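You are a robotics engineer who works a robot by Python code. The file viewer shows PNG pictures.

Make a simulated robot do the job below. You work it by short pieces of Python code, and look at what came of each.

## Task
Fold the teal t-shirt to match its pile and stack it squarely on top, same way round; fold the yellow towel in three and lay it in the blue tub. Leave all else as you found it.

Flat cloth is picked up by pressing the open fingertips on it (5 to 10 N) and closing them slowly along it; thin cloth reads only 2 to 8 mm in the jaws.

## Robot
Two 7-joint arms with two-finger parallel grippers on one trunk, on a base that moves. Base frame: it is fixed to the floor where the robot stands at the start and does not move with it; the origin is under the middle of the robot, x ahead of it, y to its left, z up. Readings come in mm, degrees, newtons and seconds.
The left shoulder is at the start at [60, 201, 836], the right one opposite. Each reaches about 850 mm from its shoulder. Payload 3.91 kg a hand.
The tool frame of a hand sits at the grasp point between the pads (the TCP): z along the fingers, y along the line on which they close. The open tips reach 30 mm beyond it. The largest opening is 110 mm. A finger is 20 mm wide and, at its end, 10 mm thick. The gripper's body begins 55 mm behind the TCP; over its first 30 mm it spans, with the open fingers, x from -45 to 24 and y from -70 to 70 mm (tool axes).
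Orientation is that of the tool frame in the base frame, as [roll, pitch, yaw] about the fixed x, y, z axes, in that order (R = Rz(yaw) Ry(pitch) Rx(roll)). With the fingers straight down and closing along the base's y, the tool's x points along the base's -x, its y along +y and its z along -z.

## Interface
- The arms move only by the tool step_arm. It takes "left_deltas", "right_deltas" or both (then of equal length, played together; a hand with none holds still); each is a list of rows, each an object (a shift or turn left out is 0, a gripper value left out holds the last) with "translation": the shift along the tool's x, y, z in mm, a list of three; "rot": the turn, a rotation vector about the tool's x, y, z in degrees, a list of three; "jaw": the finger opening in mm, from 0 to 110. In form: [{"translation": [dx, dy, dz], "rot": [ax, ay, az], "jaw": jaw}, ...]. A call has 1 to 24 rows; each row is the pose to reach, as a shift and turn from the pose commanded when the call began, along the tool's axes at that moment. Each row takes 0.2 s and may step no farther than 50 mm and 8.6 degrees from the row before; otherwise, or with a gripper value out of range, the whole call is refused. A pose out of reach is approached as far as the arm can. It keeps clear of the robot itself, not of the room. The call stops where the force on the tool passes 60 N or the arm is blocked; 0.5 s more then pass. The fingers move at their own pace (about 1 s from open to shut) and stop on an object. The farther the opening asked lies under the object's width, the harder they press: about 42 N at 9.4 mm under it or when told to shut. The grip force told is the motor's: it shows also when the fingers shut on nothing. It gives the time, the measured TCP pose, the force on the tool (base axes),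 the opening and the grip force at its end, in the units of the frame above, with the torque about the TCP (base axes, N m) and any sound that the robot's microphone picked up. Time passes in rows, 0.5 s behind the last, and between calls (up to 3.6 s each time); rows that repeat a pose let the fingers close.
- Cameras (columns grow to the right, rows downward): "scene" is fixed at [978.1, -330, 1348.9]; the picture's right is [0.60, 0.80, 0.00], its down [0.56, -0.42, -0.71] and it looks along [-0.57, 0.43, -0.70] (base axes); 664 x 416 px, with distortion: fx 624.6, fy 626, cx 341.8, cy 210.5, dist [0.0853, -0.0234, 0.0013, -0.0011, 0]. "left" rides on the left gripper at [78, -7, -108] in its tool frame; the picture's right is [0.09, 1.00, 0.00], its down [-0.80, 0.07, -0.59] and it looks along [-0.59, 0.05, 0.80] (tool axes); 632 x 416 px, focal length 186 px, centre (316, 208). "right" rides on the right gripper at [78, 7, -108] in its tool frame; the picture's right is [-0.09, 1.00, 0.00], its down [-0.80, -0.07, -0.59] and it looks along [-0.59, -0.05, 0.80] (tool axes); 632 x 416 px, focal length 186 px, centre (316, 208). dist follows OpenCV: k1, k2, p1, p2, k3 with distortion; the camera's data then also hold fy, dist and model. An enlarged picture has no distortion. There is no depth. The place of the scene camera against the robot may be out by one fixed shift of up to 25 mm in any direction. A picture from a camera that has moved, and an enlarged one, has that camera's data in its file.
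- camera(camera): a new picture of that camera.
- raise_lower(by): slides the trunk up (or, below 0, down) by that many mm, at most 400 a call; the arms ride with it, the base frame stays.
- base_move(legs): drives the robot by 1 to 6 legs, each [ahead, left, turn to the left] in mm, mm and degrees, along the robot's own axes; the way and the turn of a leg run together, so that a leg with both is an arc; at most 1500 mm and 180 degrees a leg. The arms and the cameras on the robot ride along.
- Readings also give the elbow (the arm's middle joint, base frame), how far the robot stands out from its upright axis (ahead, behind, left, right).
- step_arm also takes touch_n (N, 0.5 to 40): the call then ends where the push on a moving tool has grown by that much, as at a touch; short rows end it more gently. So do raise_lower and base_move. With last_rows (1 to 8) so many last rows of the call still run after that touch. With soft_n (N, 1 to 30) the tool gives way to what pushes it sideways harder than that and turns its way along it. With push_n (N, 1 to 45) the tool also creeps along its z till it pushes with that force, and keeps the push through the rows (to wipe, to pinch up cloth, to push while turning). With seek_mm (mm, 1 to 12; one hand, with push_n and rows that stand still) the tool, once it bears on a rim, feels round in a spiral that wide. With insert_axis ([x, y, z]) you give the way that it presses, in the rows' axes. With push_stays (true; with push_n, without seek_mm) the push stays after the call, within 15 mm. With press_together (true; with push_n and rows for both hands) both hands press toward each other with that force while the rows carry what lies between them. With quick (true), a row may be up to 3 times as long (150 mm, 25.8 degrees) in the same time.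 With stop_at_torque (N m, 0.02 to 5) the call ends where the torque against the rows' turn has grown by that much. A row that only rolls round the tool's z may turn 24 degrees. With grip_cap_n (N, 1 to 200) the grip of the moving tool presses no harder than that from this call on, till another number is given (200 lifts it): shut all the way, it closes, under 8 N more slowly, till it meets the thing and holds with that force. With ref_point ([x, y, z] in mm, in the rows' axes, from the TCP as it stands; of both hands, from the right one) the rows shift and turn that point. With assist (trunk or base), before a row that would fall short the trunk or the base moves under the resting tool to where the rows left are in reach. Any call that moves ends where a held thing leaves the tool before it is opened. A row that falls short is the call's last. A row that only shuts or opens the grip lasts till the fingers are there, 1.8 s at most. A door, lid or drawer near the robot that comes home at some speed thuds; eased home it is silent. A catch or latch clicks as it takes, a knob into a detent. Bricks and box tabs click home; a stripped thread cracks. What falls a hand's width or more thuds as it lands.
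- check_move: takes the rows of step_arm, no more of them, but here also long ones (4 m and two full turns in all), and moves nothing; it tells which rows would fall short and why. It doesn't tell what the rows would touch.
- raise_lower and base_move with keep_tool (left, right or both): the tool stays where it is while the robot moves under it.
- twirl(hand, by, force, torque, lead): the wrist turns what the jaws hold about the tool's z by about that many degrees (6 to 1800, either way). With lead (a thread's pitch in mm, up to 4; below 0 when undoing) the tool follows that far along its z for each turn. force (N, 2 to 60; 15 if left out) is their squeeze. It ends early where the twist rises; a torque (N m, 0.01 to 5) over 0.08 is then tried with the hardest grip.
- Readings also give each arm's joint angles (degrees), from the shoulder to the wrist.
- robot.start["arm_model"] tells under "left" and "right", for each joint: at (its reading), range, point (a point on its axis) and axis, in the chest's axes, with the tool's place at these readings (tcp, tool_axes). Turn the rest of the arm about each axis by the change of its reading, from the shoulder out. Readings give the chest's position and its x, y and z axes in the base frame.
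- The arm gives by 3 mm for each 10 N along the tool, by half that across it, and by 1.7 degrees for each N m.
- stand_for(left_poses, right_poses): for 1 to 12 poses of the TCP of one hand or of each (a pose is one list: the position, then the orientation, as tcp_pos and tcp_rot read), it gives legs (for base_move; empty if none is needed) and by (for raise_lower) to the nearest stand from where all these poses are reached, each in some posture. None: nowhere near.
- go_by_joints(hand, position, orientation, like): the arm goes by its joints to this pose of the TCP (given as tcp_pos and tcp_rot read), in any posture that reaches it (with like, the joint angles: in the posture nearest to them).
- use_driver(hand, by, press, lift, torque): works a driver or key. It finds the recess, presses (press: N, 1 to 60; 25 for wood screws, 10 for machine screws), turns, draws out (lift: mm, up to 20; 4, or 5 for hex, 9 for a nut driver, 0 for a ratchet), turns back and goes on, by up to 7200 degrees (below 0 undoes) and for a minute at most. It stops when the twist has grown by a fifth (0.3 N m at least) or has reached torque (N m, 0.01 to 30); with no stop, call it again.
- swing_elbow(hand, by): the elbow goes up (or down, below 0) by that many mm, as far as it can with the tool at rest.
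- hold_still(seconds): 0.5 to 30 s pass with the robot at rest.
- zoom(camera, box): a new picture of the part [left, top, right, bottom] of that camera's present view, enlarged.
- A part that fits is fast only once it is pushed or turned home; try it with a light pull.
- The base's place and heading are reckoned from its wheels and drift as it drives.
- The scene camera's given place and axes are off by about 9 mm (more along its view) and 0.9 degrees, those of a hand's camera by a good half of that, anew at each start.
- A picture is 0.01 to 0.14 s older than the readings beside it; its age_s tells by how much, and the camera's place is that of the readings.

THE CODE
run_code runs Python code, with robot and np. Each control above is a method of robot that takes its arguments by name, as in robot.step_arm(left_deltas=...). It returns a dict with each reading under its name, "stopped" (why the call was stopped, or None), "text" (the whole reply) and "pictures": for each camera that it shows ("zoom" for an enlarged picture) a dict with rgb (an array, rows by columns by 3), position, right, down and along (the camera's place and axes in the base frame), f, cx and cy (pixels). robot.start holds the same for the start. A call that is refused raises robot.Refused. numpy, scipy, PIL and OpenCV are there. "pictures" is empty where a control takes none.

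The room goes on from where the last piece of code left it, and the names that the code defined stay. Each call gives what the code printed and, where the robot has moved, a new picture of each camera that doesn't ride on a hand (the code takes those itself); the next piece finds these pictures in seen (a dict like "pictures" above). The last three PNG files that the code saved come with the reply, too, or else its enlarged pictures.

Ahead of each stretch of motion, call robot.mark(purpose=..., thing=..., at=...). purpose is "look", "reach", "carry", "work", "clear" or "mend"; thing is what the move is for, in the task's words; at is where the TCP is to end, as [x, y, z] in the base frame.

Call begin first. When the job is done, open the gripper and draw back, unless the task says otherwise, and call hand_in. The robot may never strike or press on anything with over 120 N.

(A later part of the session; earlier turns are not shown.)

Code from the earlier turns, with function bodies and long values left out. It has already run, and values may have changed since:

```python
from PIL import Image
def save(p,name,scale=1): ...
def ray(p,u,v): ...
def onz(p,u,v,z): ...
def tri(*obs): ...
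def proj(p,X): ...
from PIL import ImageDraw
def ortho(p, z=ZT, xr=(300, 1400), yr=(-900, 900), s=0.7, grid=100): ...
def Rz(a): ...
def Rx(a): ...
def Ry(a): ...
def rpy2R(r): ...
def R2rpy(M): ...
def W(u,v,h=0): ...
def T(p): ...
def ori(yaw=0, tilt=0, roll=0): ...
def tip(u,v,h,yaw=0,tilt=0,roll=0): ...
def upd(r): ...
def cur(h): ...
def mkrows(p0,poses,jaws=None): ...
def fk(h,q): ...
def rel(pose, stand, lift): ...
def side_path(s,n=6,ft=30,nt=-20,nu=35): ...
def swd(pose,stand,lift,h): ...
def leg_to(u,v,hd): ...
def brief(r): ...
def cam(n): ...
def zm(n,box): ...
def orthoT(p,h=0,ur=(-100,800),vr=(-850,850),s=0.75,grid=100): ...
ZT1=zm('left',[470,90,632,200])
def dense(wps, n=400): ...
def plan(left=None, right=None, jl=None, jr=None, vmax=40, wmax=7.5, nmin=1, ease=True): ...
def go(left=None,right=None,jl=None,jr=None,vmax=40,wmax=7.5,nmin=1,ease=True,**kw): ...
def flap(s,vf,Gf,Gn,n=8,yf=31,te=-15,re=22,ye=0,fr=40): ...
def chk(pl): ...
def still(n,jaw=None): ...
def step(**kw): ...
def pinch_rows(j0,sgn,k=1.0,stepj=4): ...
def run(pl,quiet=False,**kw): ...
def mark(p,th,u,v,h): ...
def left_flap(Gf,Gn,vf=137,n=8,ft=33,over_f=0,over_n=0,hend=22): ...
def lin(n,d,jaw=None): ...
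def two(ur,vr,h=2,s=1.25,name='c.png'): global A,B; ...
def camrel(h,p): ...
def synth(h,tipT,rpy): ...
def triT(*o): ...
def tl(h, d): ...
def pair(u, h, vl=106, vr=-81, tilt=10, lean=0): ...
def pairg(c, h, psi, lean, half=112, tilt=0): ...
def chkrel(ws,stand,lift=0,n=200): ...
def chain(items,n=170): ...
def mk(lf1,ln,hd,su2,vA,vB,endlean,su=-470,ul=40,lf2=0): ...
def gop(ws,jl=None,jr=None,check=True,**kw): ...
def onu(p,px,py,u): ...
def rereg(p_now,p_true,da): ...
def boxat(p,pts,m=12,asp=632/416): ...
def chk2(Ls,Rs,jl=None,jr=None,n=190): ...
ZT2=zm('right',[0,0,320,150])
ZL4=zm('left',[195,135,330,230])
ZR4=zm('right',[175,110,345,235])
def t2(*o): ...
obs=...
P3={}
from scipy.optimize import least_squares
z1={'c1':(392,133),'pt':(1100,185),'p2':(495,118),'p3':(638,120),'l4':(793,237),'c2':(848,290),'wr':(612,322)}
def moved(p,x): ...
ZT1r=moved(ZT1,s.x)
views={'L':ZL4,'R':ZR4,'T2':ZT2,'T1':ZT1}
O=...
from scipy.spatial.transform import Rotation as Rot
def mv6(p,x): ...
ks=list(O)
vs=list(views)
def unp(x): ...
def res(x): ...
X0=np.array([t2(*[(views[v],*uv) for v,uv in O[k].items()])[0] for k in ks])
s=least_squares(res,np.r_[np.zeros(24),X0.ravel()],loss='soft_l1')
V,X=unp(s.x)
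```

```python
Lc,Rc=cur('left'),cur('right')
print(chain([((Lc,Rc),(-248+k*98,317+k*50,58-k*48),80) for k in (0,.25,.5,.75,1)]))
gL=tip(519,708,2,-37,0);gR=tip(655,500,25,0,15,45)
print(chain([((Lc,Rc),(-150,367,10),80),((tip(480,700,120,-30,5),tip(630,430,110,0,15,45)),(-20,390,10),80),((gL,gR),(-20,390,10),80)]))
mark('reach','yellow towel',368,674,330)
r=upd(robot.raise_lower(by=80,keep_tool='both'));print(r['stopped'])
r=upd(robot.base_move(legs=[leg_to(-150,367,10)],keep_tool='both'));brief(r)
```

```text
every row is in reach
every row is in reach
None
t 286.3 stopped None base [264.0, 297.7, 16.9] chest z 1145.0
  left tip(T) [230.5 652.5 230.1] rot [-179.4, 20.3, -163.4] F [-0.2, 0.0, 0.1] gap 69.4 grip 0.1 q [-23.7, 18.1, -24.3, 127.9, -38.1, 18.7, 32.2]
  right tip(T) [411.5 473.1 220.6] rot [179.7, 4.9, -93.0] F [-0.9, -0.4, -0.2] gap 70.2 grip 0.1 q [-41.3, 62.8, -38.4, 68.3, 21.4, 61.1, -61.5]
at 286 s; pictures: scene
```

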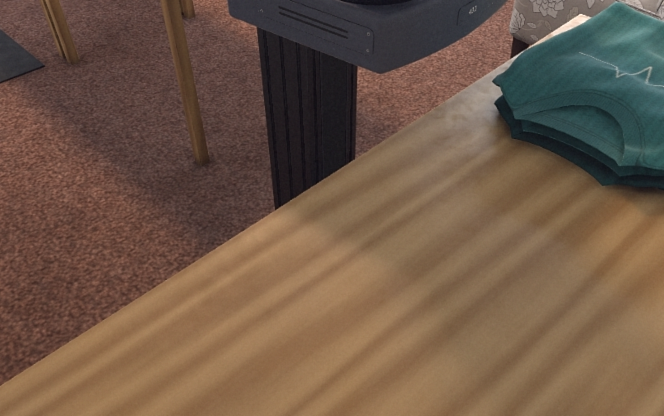

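```python
mark('reach','yellow towel',358,674,260)
r=upd(robot.base_move(legs=[[130,0,0]]));brief(r)
A=cam('left');B=cam('right')
pts=[(447,479,9),(503,720,12),(634,468,29),(664,498,32),(721,755,-2),(578,473,59)]
ZL5=zm('left',boxat(A,pts));ZR5=zm('right',boxat(B,pts))
def overlay(p,pts,name):
    im=Image.fromarray(p['rgb']).resize((1264,832),Image.LANCZOS);d=ImageDraw.Draw(im)
    for q in pts:
        x,y=proj(p,np.array([W(*q)]))[0][0]*2;d.line([(x-6,y),(x+6,y)],fill=(255,0,0));d.line([(x,y-6),(x,y+6)],fill=(255,0,0))
    im.save(name)
overlay(ZL5,pts,'a.png');overlay(ZR5,pts,'b.png')
```

```text
t 288.0 stopped None base [382.2, 339.8, 17.0] chest z 1145.0
  left tip(T) [357.6 675.1 229.6] rot [-179.5, 20.2, -163.3] F [0.1, 0.2, 0.3] gap 69.4 grip 0.0 q [-23.7, 18.1, -24.3, 127.8, -38.1, 18.8, 32.2]
  right tip(T) [538.8 495.7 219.8] rot [179.7, 4.9, -93.0] F [-0.8, -0.1, -0.5] gap 70.2 grip 0.1 q [-41.3, 62.8, -38.4, 68.2, 21.4, 61.2, -61.5]
at 288 s; pictures: scene, a.png, b.png
```

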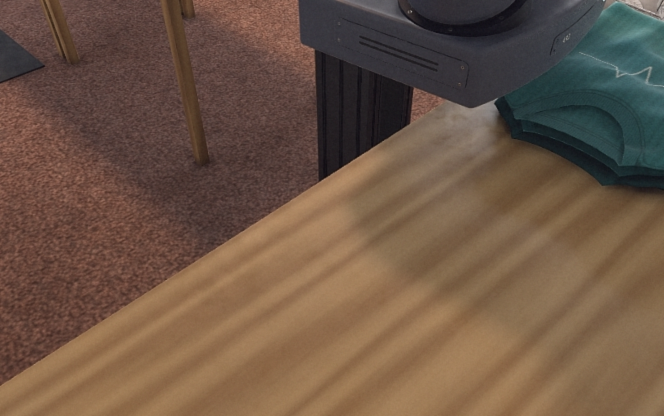

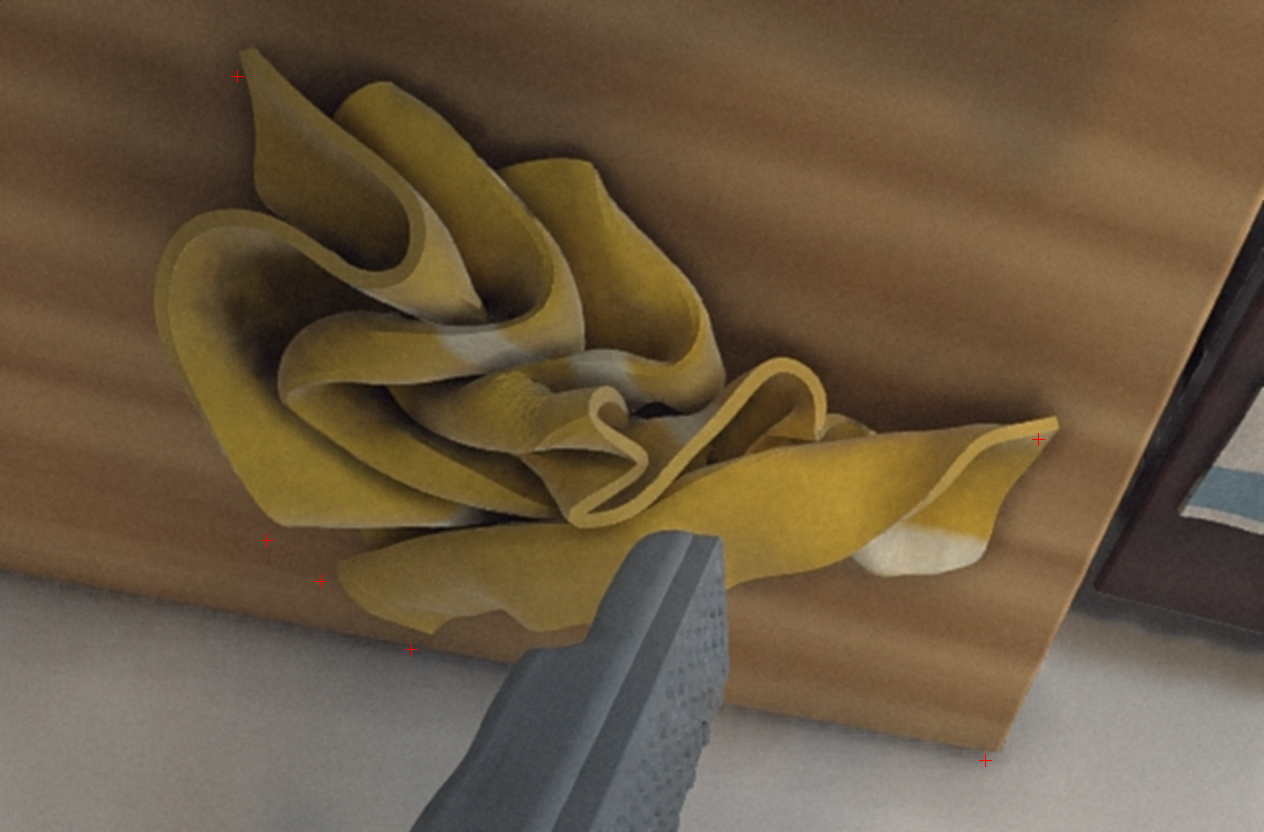

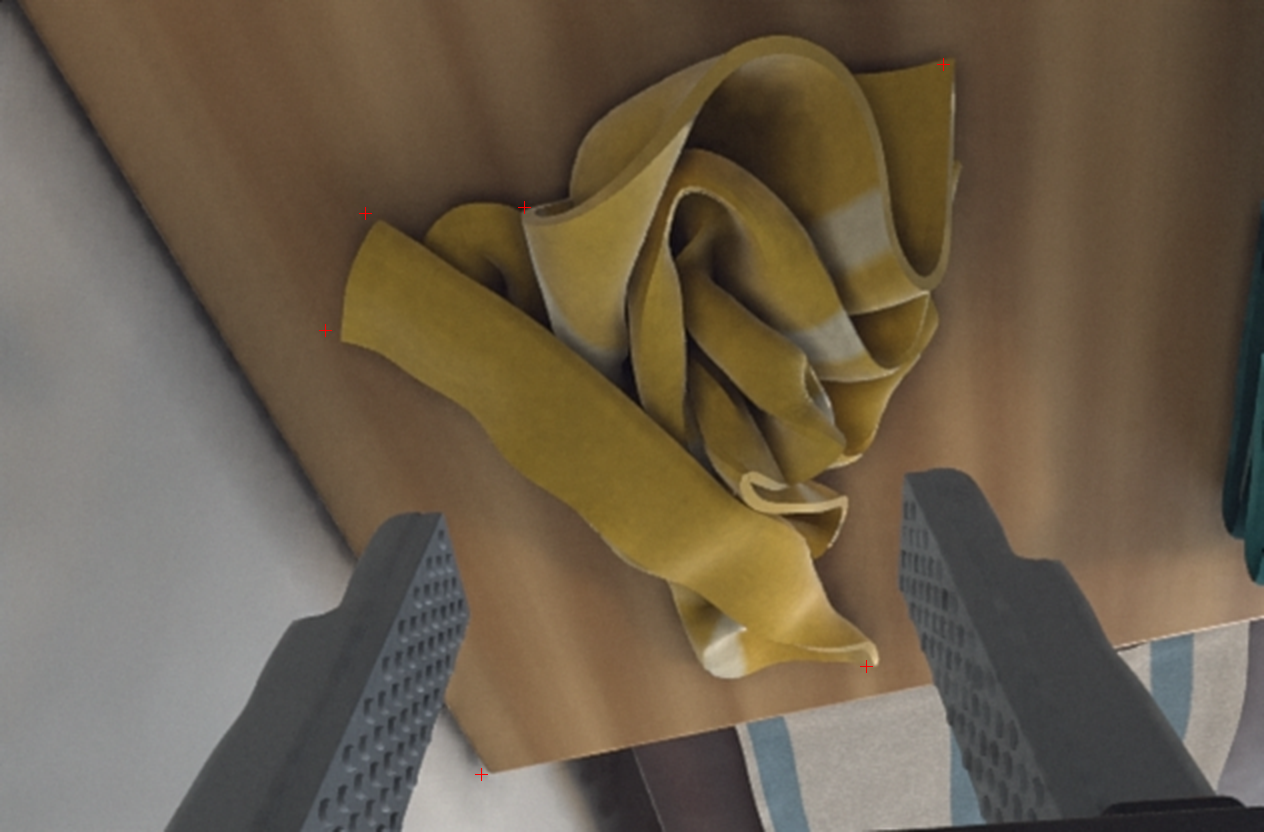

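```python
O5={'c1':((250,50),(953,60)),'pt':((1057,424),(877,662)),'bA':((338,570),(380,222)),'bB':((432,632),(342,341)),'tc':((1002,750),(492,772)),'bump':((503,610),(470,410)),'e1':((542,630),(520,470)),'white':((975,565),(725,677)),'rim1':((985,436),(835,648)),'rim2':((905,517),(750,628)),'u':((590,520),(745,480))}
for k,(a,b) in O5.items(): print(k,t2((ZL5,*a),(ZR5,*b)))
print(T(onz(ZL5,501,375,761)),T(onz(ZR5,246,386,761)),T(onz(ZR5,10,3,761)),T(onz(ZL5,2,286,761)),T(onz(ZL5,630,95,761)),T(onz(ZR5,630,308,761)))
```

```text
c1 (array([442.9, 480.3,   1.9]), [0.4, 0.4])
pt (array([498.1, 724.6,   6.6]), [1.3, 1.3])
bA (array([633.1, 472.7,  22.7]), [0.0, 0.0])
bB (array([663.4, 504.3,  23.1]), [1.2, 1.2])
tc (array([719.4, 762.9,  -9.7]), [0.5, 0.5])
bump (array([627.6, 537.6,  31.9]), [0.5, 0.5])
e1 (array([613.8, 557.1,  48.6]), [0.5, 0.5])
white (array([572.5, 713.4,   7.7]), [1.4, 1.4])
rim1 (array([514.4, 705.1,   6.6]), [3.1, 3.1])
rim2 (array([553. , 682.4,  11. ]), [0.3, 0.3])
u (array([536. , 578.5,  58.6]), [1.1, 1.1])
[709.22477708 760.75452775  -2.        ] [714.64270136 754.72781239  -2.        ] [719.74106856 392.18091798  -2.        ] [708.61753795 316.120273    -2.        ] [407.89227219 759.58769498  -2.        ] [313.0527641  751.10062218  -2.        ]
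at 288 s; pictures: none, as the robot has not moved
```

```python
gL=tip(510,710,1,-38,0);gR=tip(649,517,30,-10,0,55)
def back(p,d): return (p[0]-d*p[1][:,2],p[1])
pL=back(gL,75);pR=back(gR,75)
print(T(pR[0]+30*pR[1][:,2]))
Ls=[tip(450,700,170,-18,8),pL];Rs=[tip(585,460,160,30,3,28),pR]
pl=plan(Ls+[gL],Rs+[gR],jl=50,jr=45);t=chk(pl);print(t)
if t.startswith('every'):
    mark('reach','yellow towel',510,710,31)
    go(Ls,Rs,jl=50,jr=45)
    A=cam('left');B=cam('right')
    im=Image.new('RGB',(1264,416));im.paste(Image.fromarray(A['rgb']),(0,0));im.paste(Image.fromarray(B['rgb']),(632,0));im=im.resize((1896,624));im.save('c.png')
```

```text
[638.33168052 456.49695369  73.01823273]
every row is in reach
NOTE ['stops so far: 1']
t 291.6 stopped None base [382.3, 339.8, 17.0] chest z 1145.3
  left tip(T) [509.8 708.8  76.4] rot [179.9, -0.1, 148.8] F [-0.4, 0.4, -0.3] gap 50.5 grip 0.0 q [5.6, 61.4, 2.1, 73.9, -30.6, 47.2, -31.3]
  right tip(T) [638.2 455.6  73.1] rot [124.9, -0.1, 176.5] F [-0.5, -0.5, 0.1] gap 45.1 grip 0.1 q [1.5, 77.3, -16.0, 62.0, 72.8, 51.1, -40.2]
at 292 s; pictures: scene, c.png
```

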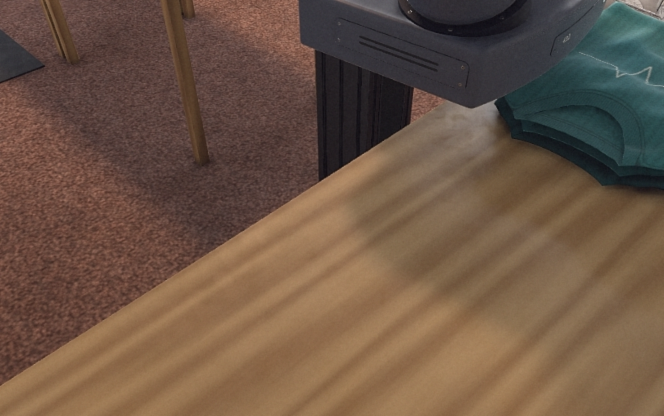

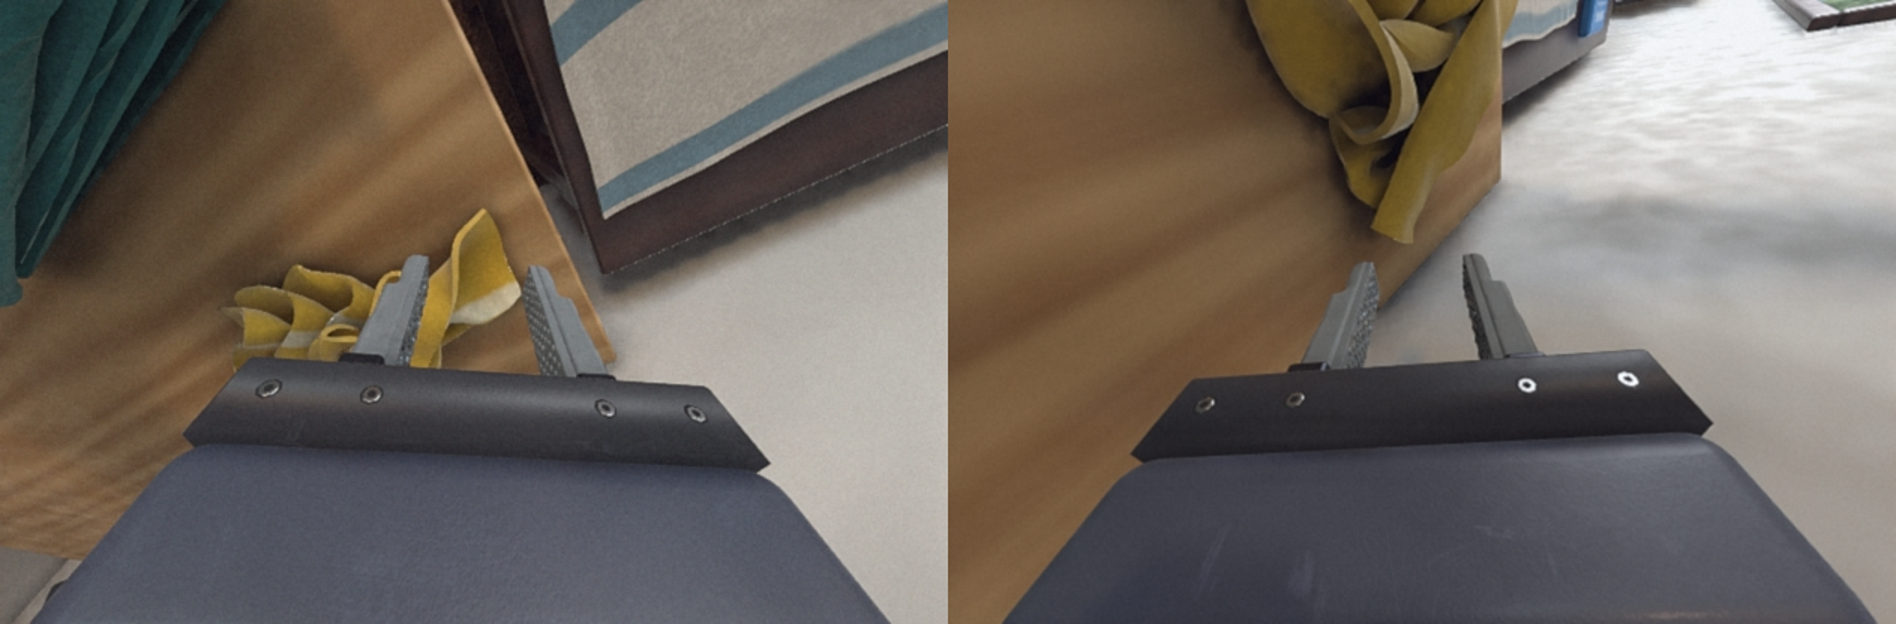

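```python
ZL6=zm('left',[240,120,400,240]);ZR6=zm('right',[220,70,380,200])
def fingers(pose,g):
    p,M=pose;out=[]
    for s in(-1,1):
        out.append([T(p+M@np.array(q)) for q in [(10,s*g/2,10),(10,s*g/2,30),(-10,s*g/2,30),(-10,s*g/2,10)]])
    return out
def overlay(p,pts,name,polys=()):
    im=Image.fromarray(p['rgb']).resize((1264,832),Image.LANCZOS);d=ImageDraw.Draw(im)
    for q in pts:
        x,y=proj(p,np.array([W(*q)]))[0][0]*2;d.line([(x-6,y),(x+6,y)],fill=(255,0,0));d.line([(x,y-6),(x,y+6)],fill=(255,0,0))
    for P in polys:
        d.line([tuple(x) for x in proj(p,np.array([W(*q) for q in P]))[0]*2],fill=(0,255,255),width=2)
    im.save(name)
overlay(ZL6,[(496,721,12),(570,710,12)],'a.png',fingers(gL,50));overlay(ZR6,[(660,502,29),(630,471,29)],'b.png',fingers(gR,45))
```

```text
at 292 s; pictures: a.png, b.png
```

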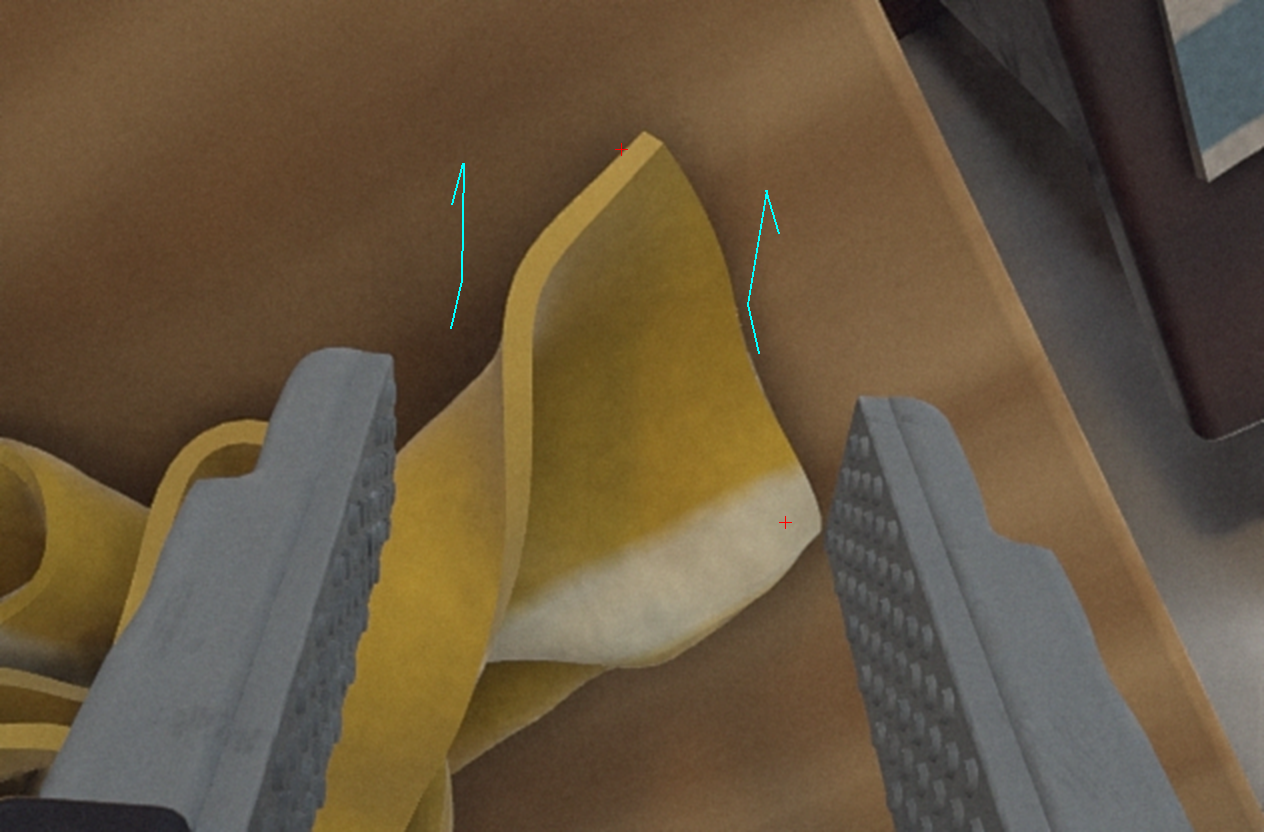

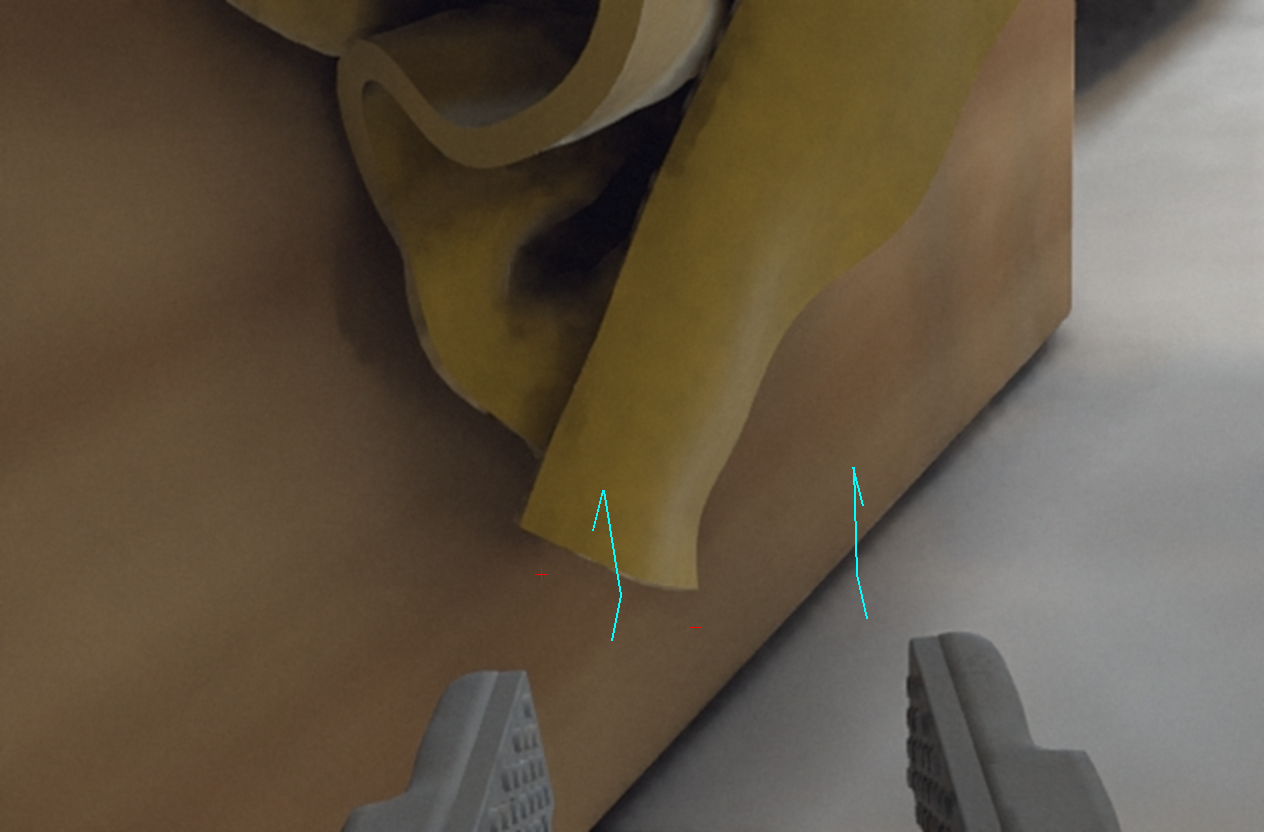

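```python
def bright(p,name,g=0.7,k=1.25):
    x=(np.clip(p['rgb']/255.*k,0,1)**g*255).astype(np.uint8);Image.fromarray(x).resize((1264,832),Image.LANCZOS).save(name)
ZR7=zm('right',[230,60,340,135]);bright(ZR7,'a.png')
ZR8=zm('right',[180,0,400,130]);bright(ZR8,'b.png')
ZR9=zm('right',[255,115,340,170]);bright(ZR9,'c.png')
```

```text
at 292 s; pictures: a.png, b.png, c.png
```

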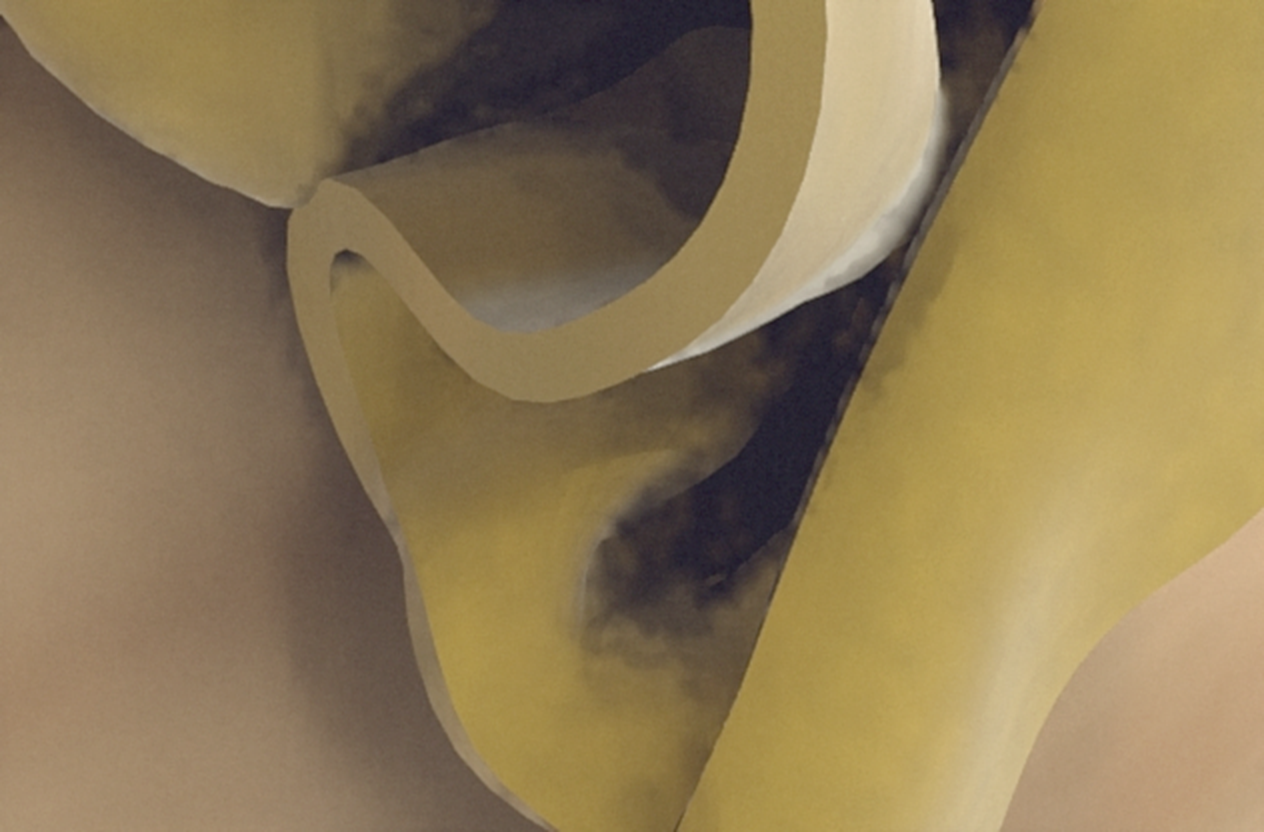

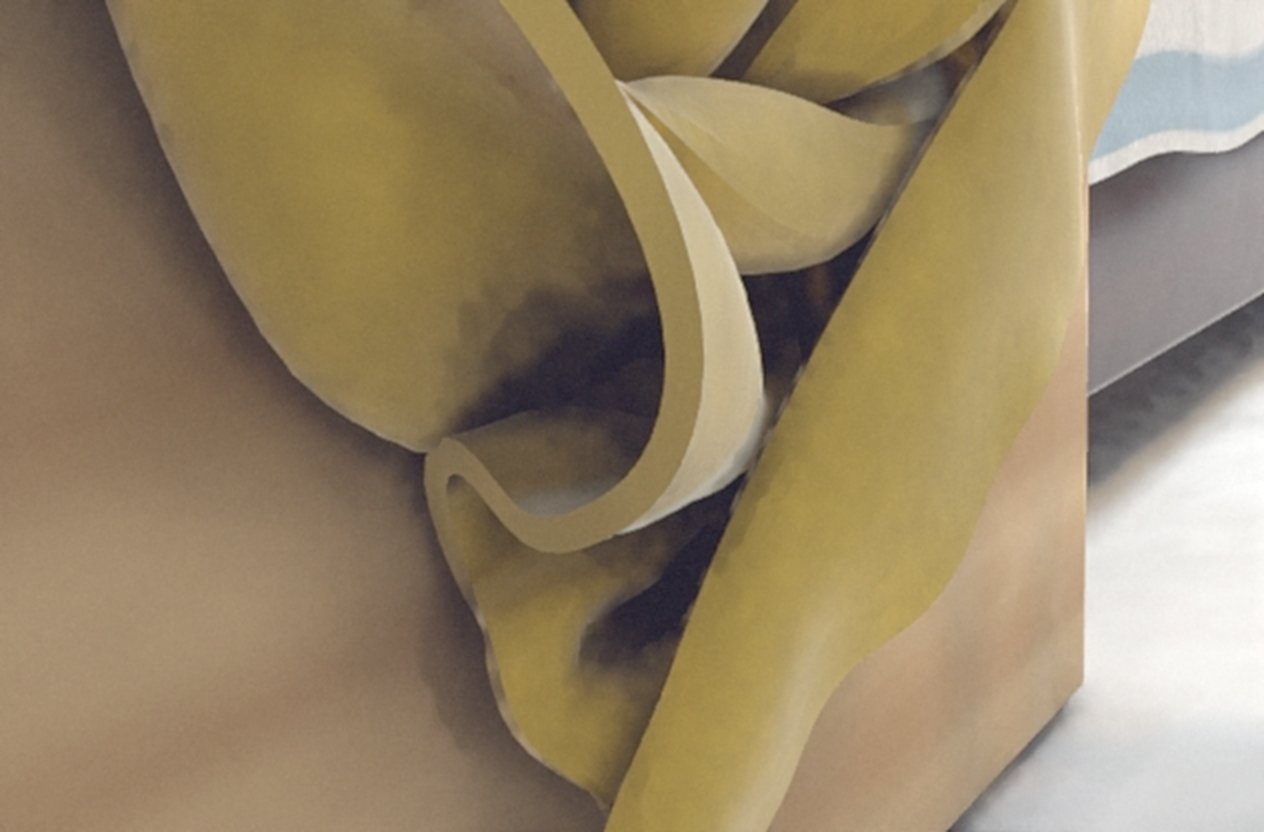

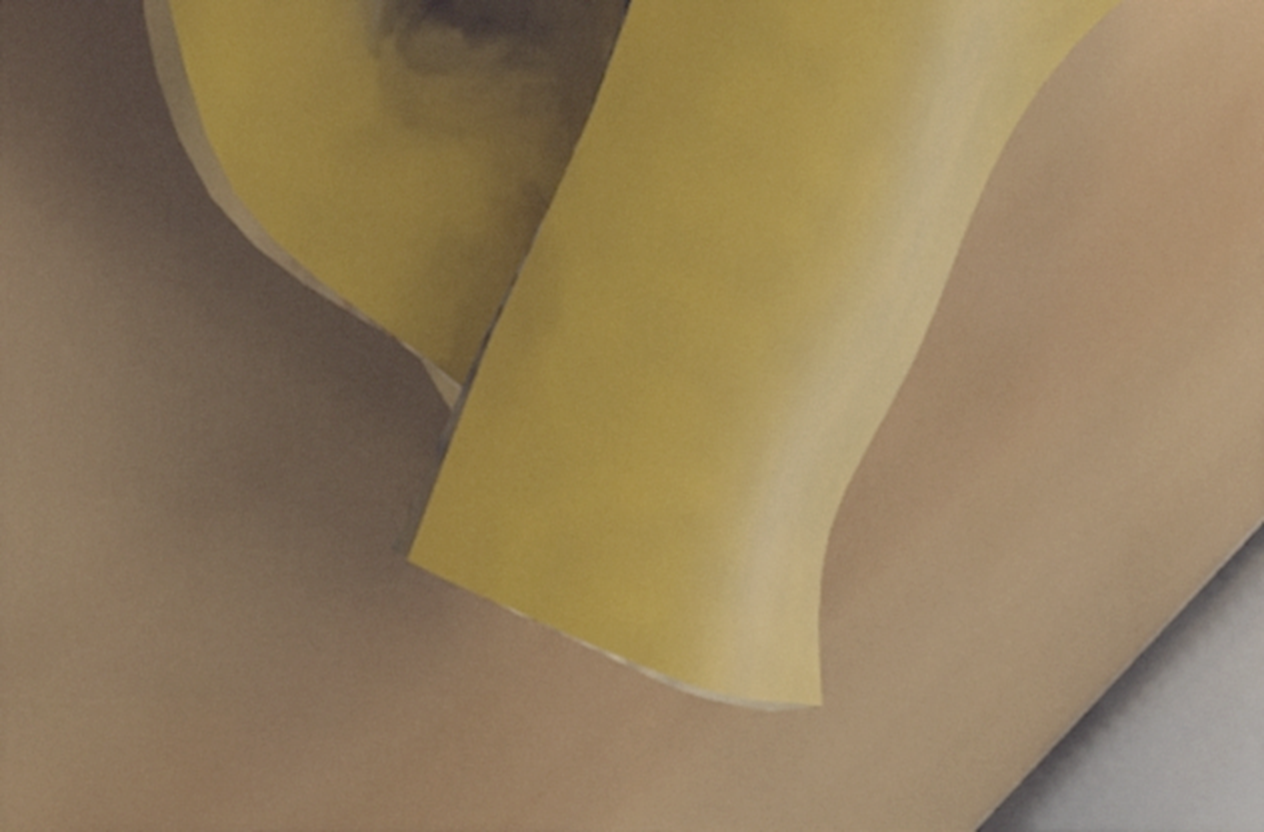

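```python
print('bA',t2((ZR5,380,222),(ZR9,408,560)),t2((ZR5,380,222),(ZR9,408,560),(ZL5,338,570)))
print('bB',t2((ZR5,342,341),(ZR9,822,705)),t2((ZR5,342,341),(ZR9,822,705),(ZL5,432,632)))
print('mid',t2((ZR5,350,280),(ZR9,680,685)))
print('bump',t2((ZR5,470,410),(ZR6,800,315)),'e1',t2((ZR5,520,470),(ZR6,915,215)))
print('tc',t2((ZR5,492,772),(ZR6,1070,315)))
print('lobe',t2((ZR5,428,243),(ZR6,490,412)))
print('pt',t2((ZL5,1057,424),(ZL6,652,137)),'white',t2((ZL5,985,555),(ZL6,822,522)),'r1',t2((ZL5,985,436),(ZL6,520,285)),'r2',t2((ZL5,905,517),(ZL6,505,600)))
print(T(ZR6['position']),T(ZL6['position']))
```

```text
bA (array([628.7, 473.8,  23.8]), [4.1, 4.1]) (array([628.8, 473.8,  24.8]), [3.8, 4.5, 1.1])
bB (array([658.2, 505.1,  28.4]), [3.9, 3.9]) (array([658.4, 505.5,  27.1]), [4.2, 3.6, 1.2])
mid (array([643.7, 485.9,  33.1]), [3.8, 3.8])
bump (array([621.3, 535.8,  39.1]), [4.1, 4.1]) e1 (array([611. , 556.8,  50.8]), [2.3, 2.3])
tc (array([712.3, 757. ,  -4.1]), [3.4, 3.4])
lobe (array([618.8, 486.4,  11.5]), [5.4, 5.4])
pt (array([498. , 725.3,   8. ]), [0.1, 0.1]) white (array([576.4, 716.4,   2.6]), [3.3, 3.3]) r1 (array([501.3, 699.2,  20.7]), [2.0, 2.0]) r2 (array([531.7, 676.1,  42.5]), [7.6, 7.6])
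[541.63331665 361.78071813 158.4       ] [443.5951461  750.97657771 214.        ]
at 292 s; pictures: none, as the robot has not moved
```

```python
gL=tip(515,711,0.5,-38,0);gR=tip(650,518,34,-4,0,61)
mL=tip(513,711,25,-38,0);mR=tip(646,480,38,-5,0,60)
for q in fingers(mR,45)+fingers(gR,45): print(np.round(q[1]),np.round(q[2]))
pl=plan([mL,gL],[mR,gR],jl=56,jr=45,vmax=18);t=chk(pl);print(t)
if t.startswith('every'):
    mark('reach','yellow towel (two corners)',515,711,30)
    run(pl)
    ZL6=zm('left',[240,120,400,240]);ZR6=zm('right',[220,110,380,240]);bright(ZL6,'a.png',0.85,1.1);bright(ZR6,'b.png')
```

```text
[635. 470.  19.] [655. 468.  19.]
[637. 492.  57.] [657. 490.  57.]
[639. 508.  14.] [659. 506.  14.]
[641. 530.  54.] [661. 528.  54.]
every row is in reach
NOTE ['stops so far: 1']
t 294.0 stopped None base [382.3, 339.8, 17.0] chest z 1146.6
  left tip(T) [5.155e+02 7.110e+02 7.000e-01] rot [-180.0, -0.1, 148.9] F [-0.6, 0.6, -0.2] gap 56.4 grip 0.1 q [7.7, 71.9, 0.8, 67.2, -31.5, 42.5, -31.9]
  right tip(T) [649.8 517.7  33.3] rot [119.3, -0.2, -177.0] F [-0.6, -0.5, 0.0] gap 45.1 grip 0.0 q [2.1, 93.9, -15.6, 37.4, 70.9, 59.0, -33.6]
at 294 s; pictures: scene, a.png, b.png
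```

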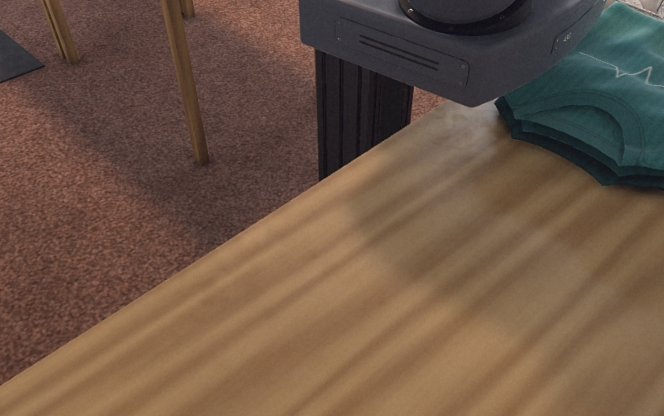

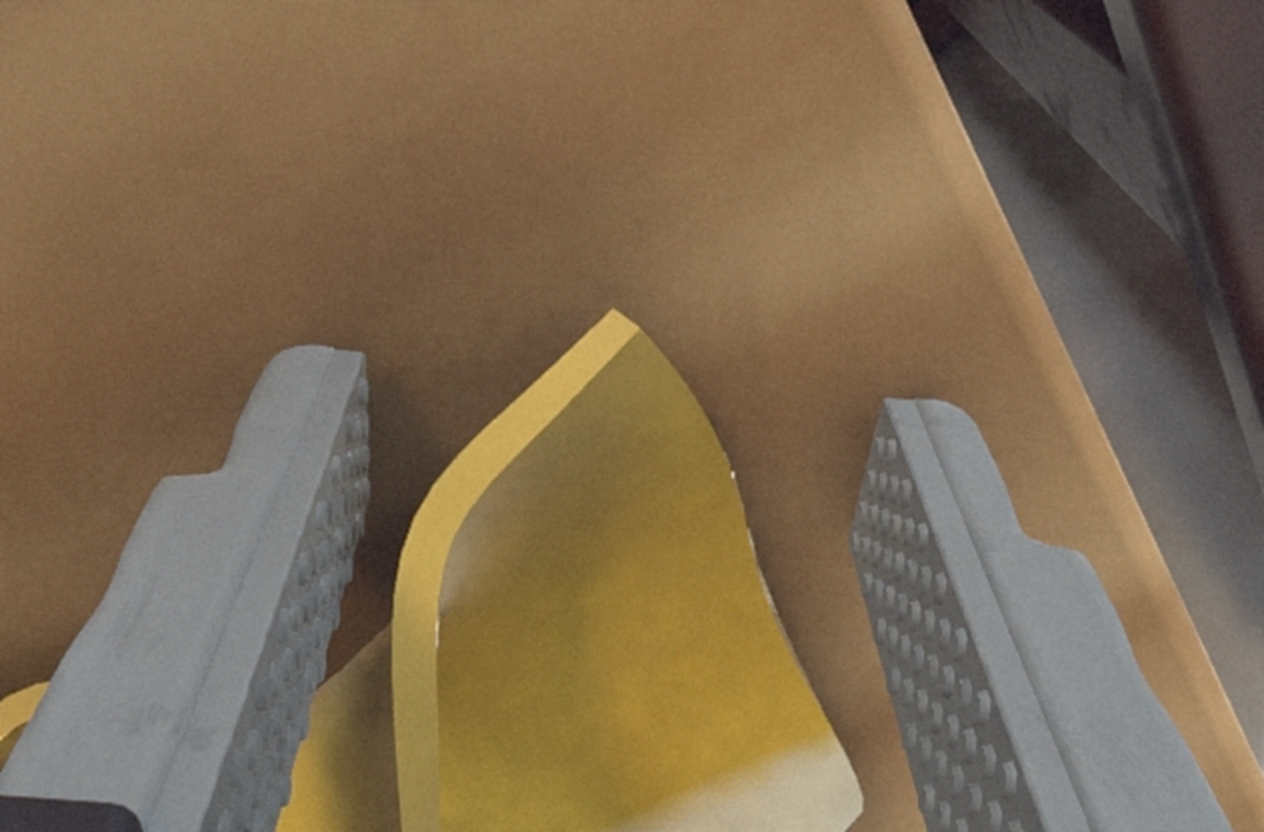

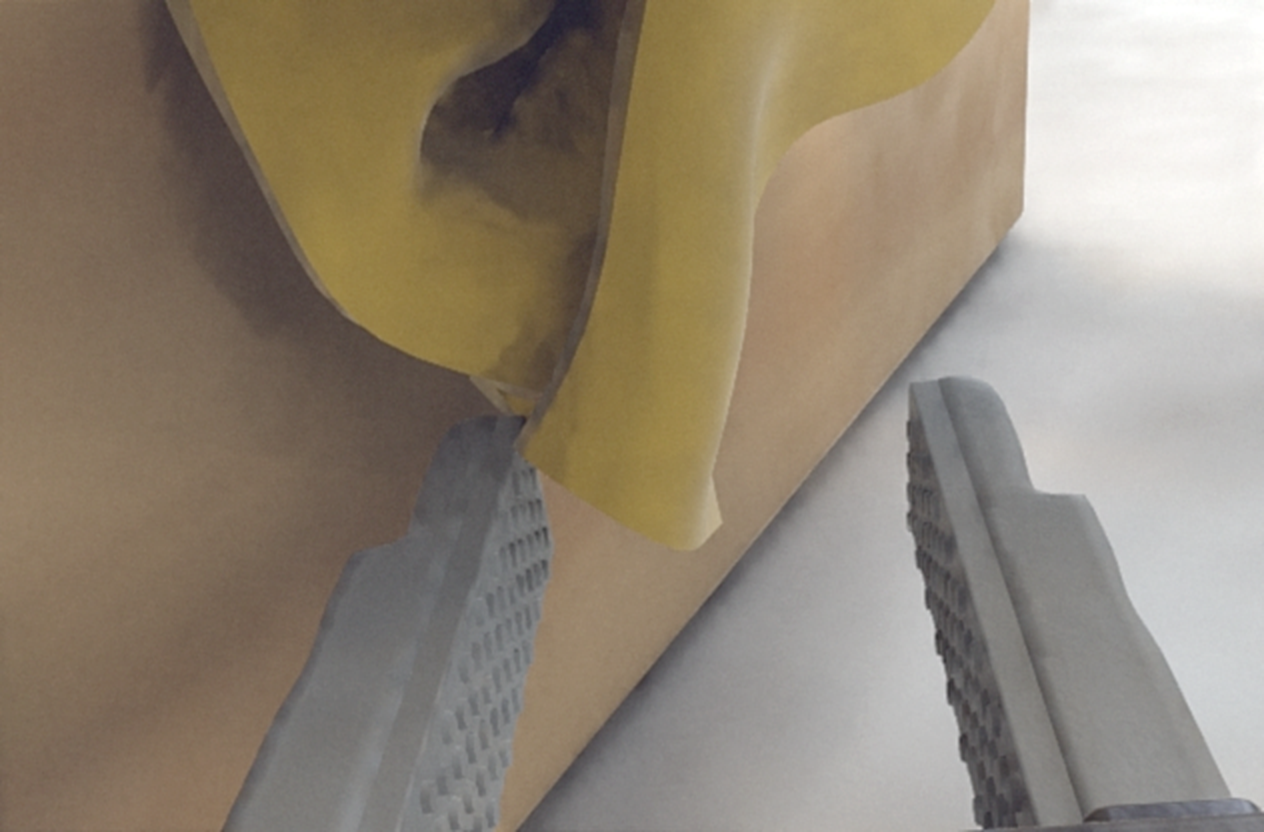

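```python
A=cam('left');B=cam('right')
Z1_=zm('right',[230,0,420,125]);bright(Z1_,'a.png')
Z2_=zm('left',[200,160,390,285]);bright(Z2_,'b.png',0.8,1.15)
bright(ZL5,'c.png',0.8,1.15)
```

```text
at 294 s; pictures: a.png, b.png, c.png
```

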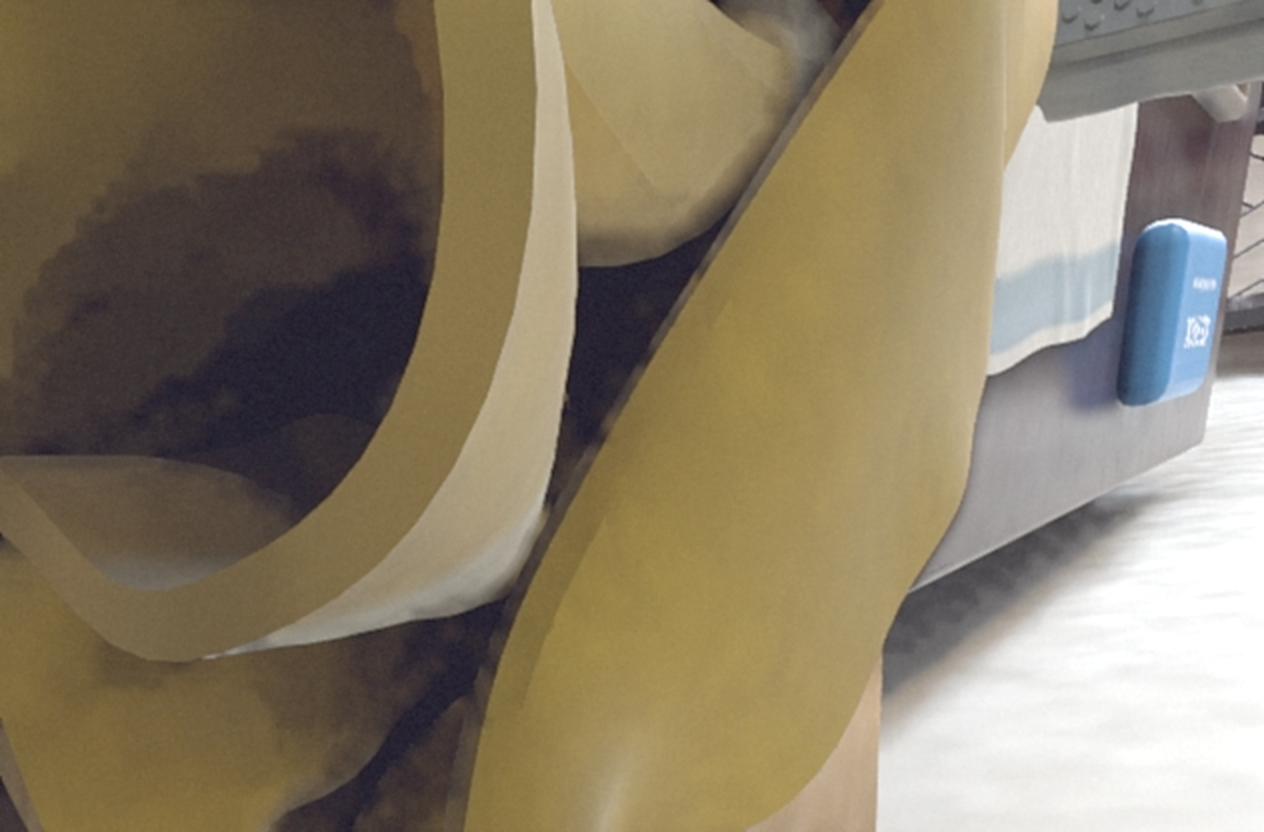

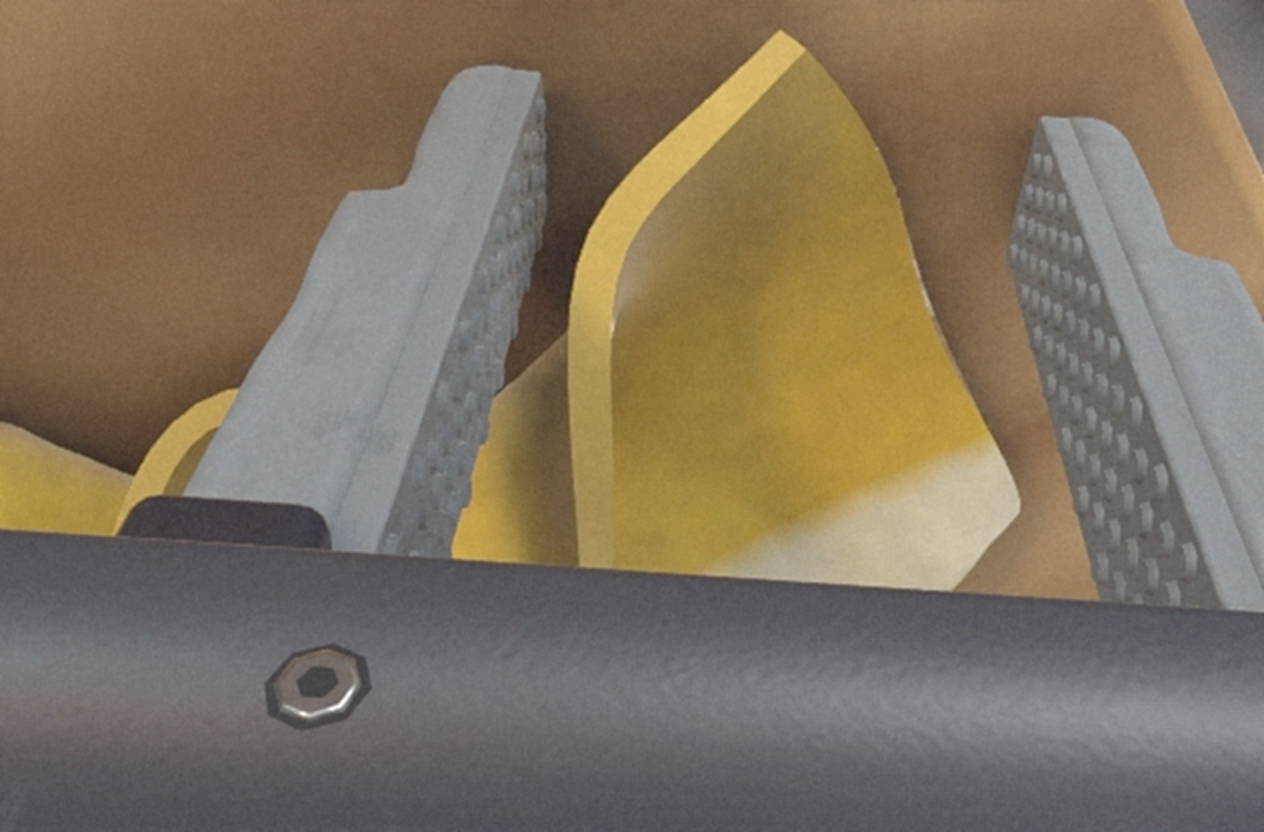

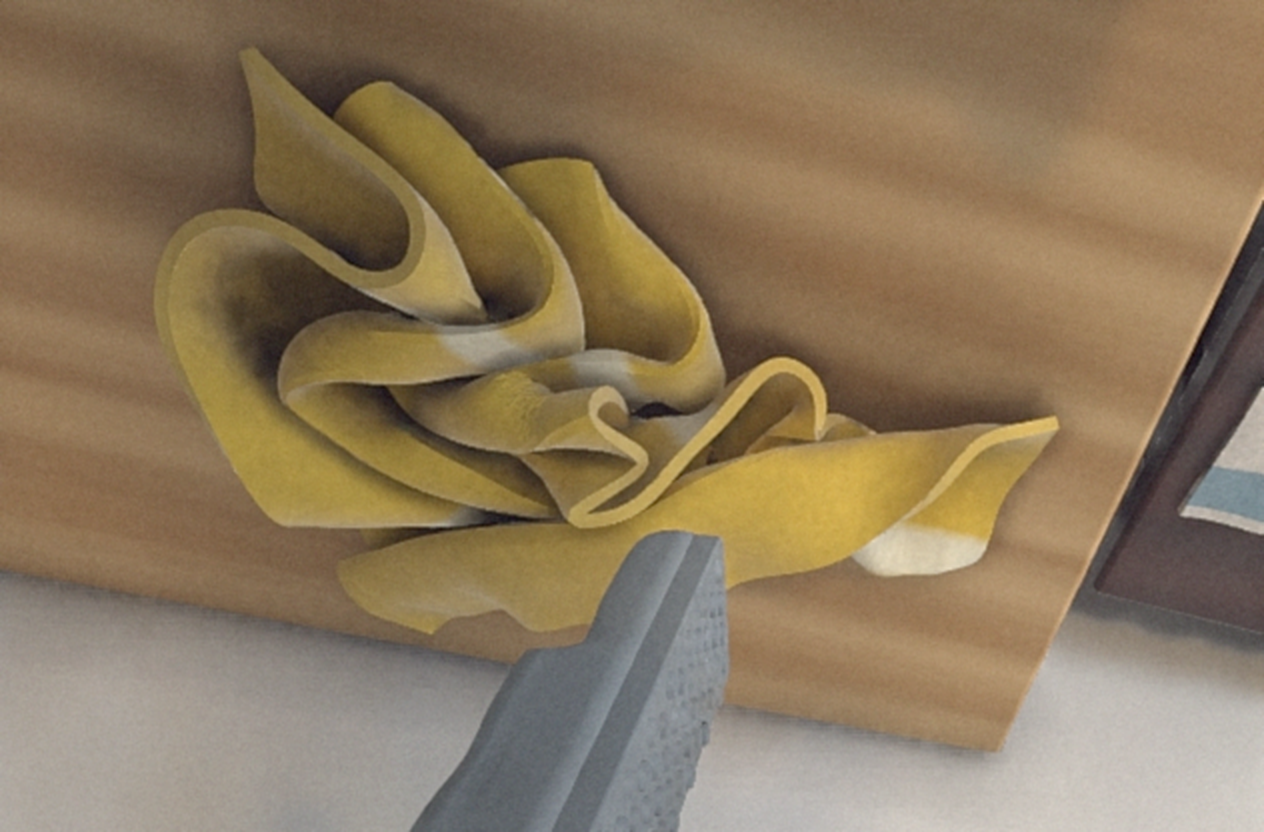

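```python
overlay(ZR6,[(629,474,24),(644,486,33),(658,505,28),(619,486,11),(621,536,39)],'a.png',fingers(cur('right'),45))
print(T(ZR6['position']))
for px in [(520,455),(690,550),(720,522)]:
    print(px,[T(onz(ZR6,px[0]/2,px[1]/2,763+h)).round() for h in (15,20,25,30,35,40)])
print(t2((ZR6,520,455),(ZR9,408,560)),t2((ZR6,720,522),(ZR9,822,705)))
```

```text
[564.29019499 405.81384048 107.6       ]
(520, 455) [array([638., 500.,  15.]), array([634., 495.,  20.]), array([630., 490.,  25.]), array([626., 484.,  30.]), array([622., 479.,  35.]), array([618., 474.,  40.])]
(690, 550) [array([675., 531.,  15.]), array([669., 524.,  20.]), array([663., 517.,  25.]), array([657., 511.,  30.]), array([651., 504.,  35.]), array([645., 497.,  40.])]
(720, 522) [array([676., 541.,  15.]), array([670., 533.,  20.]), array([664., 526.,  25.]), array([658., 519.,  30.]), array([652., 511.,  35.]), array([646., 504.,  40.])]
(array([586.5, 428.5,  82.1]), [3.5, 3.5]) (array([628.6, 478.5,  55.5]), [3.3, 3.3])
at 294 s; pictures: a.png
```

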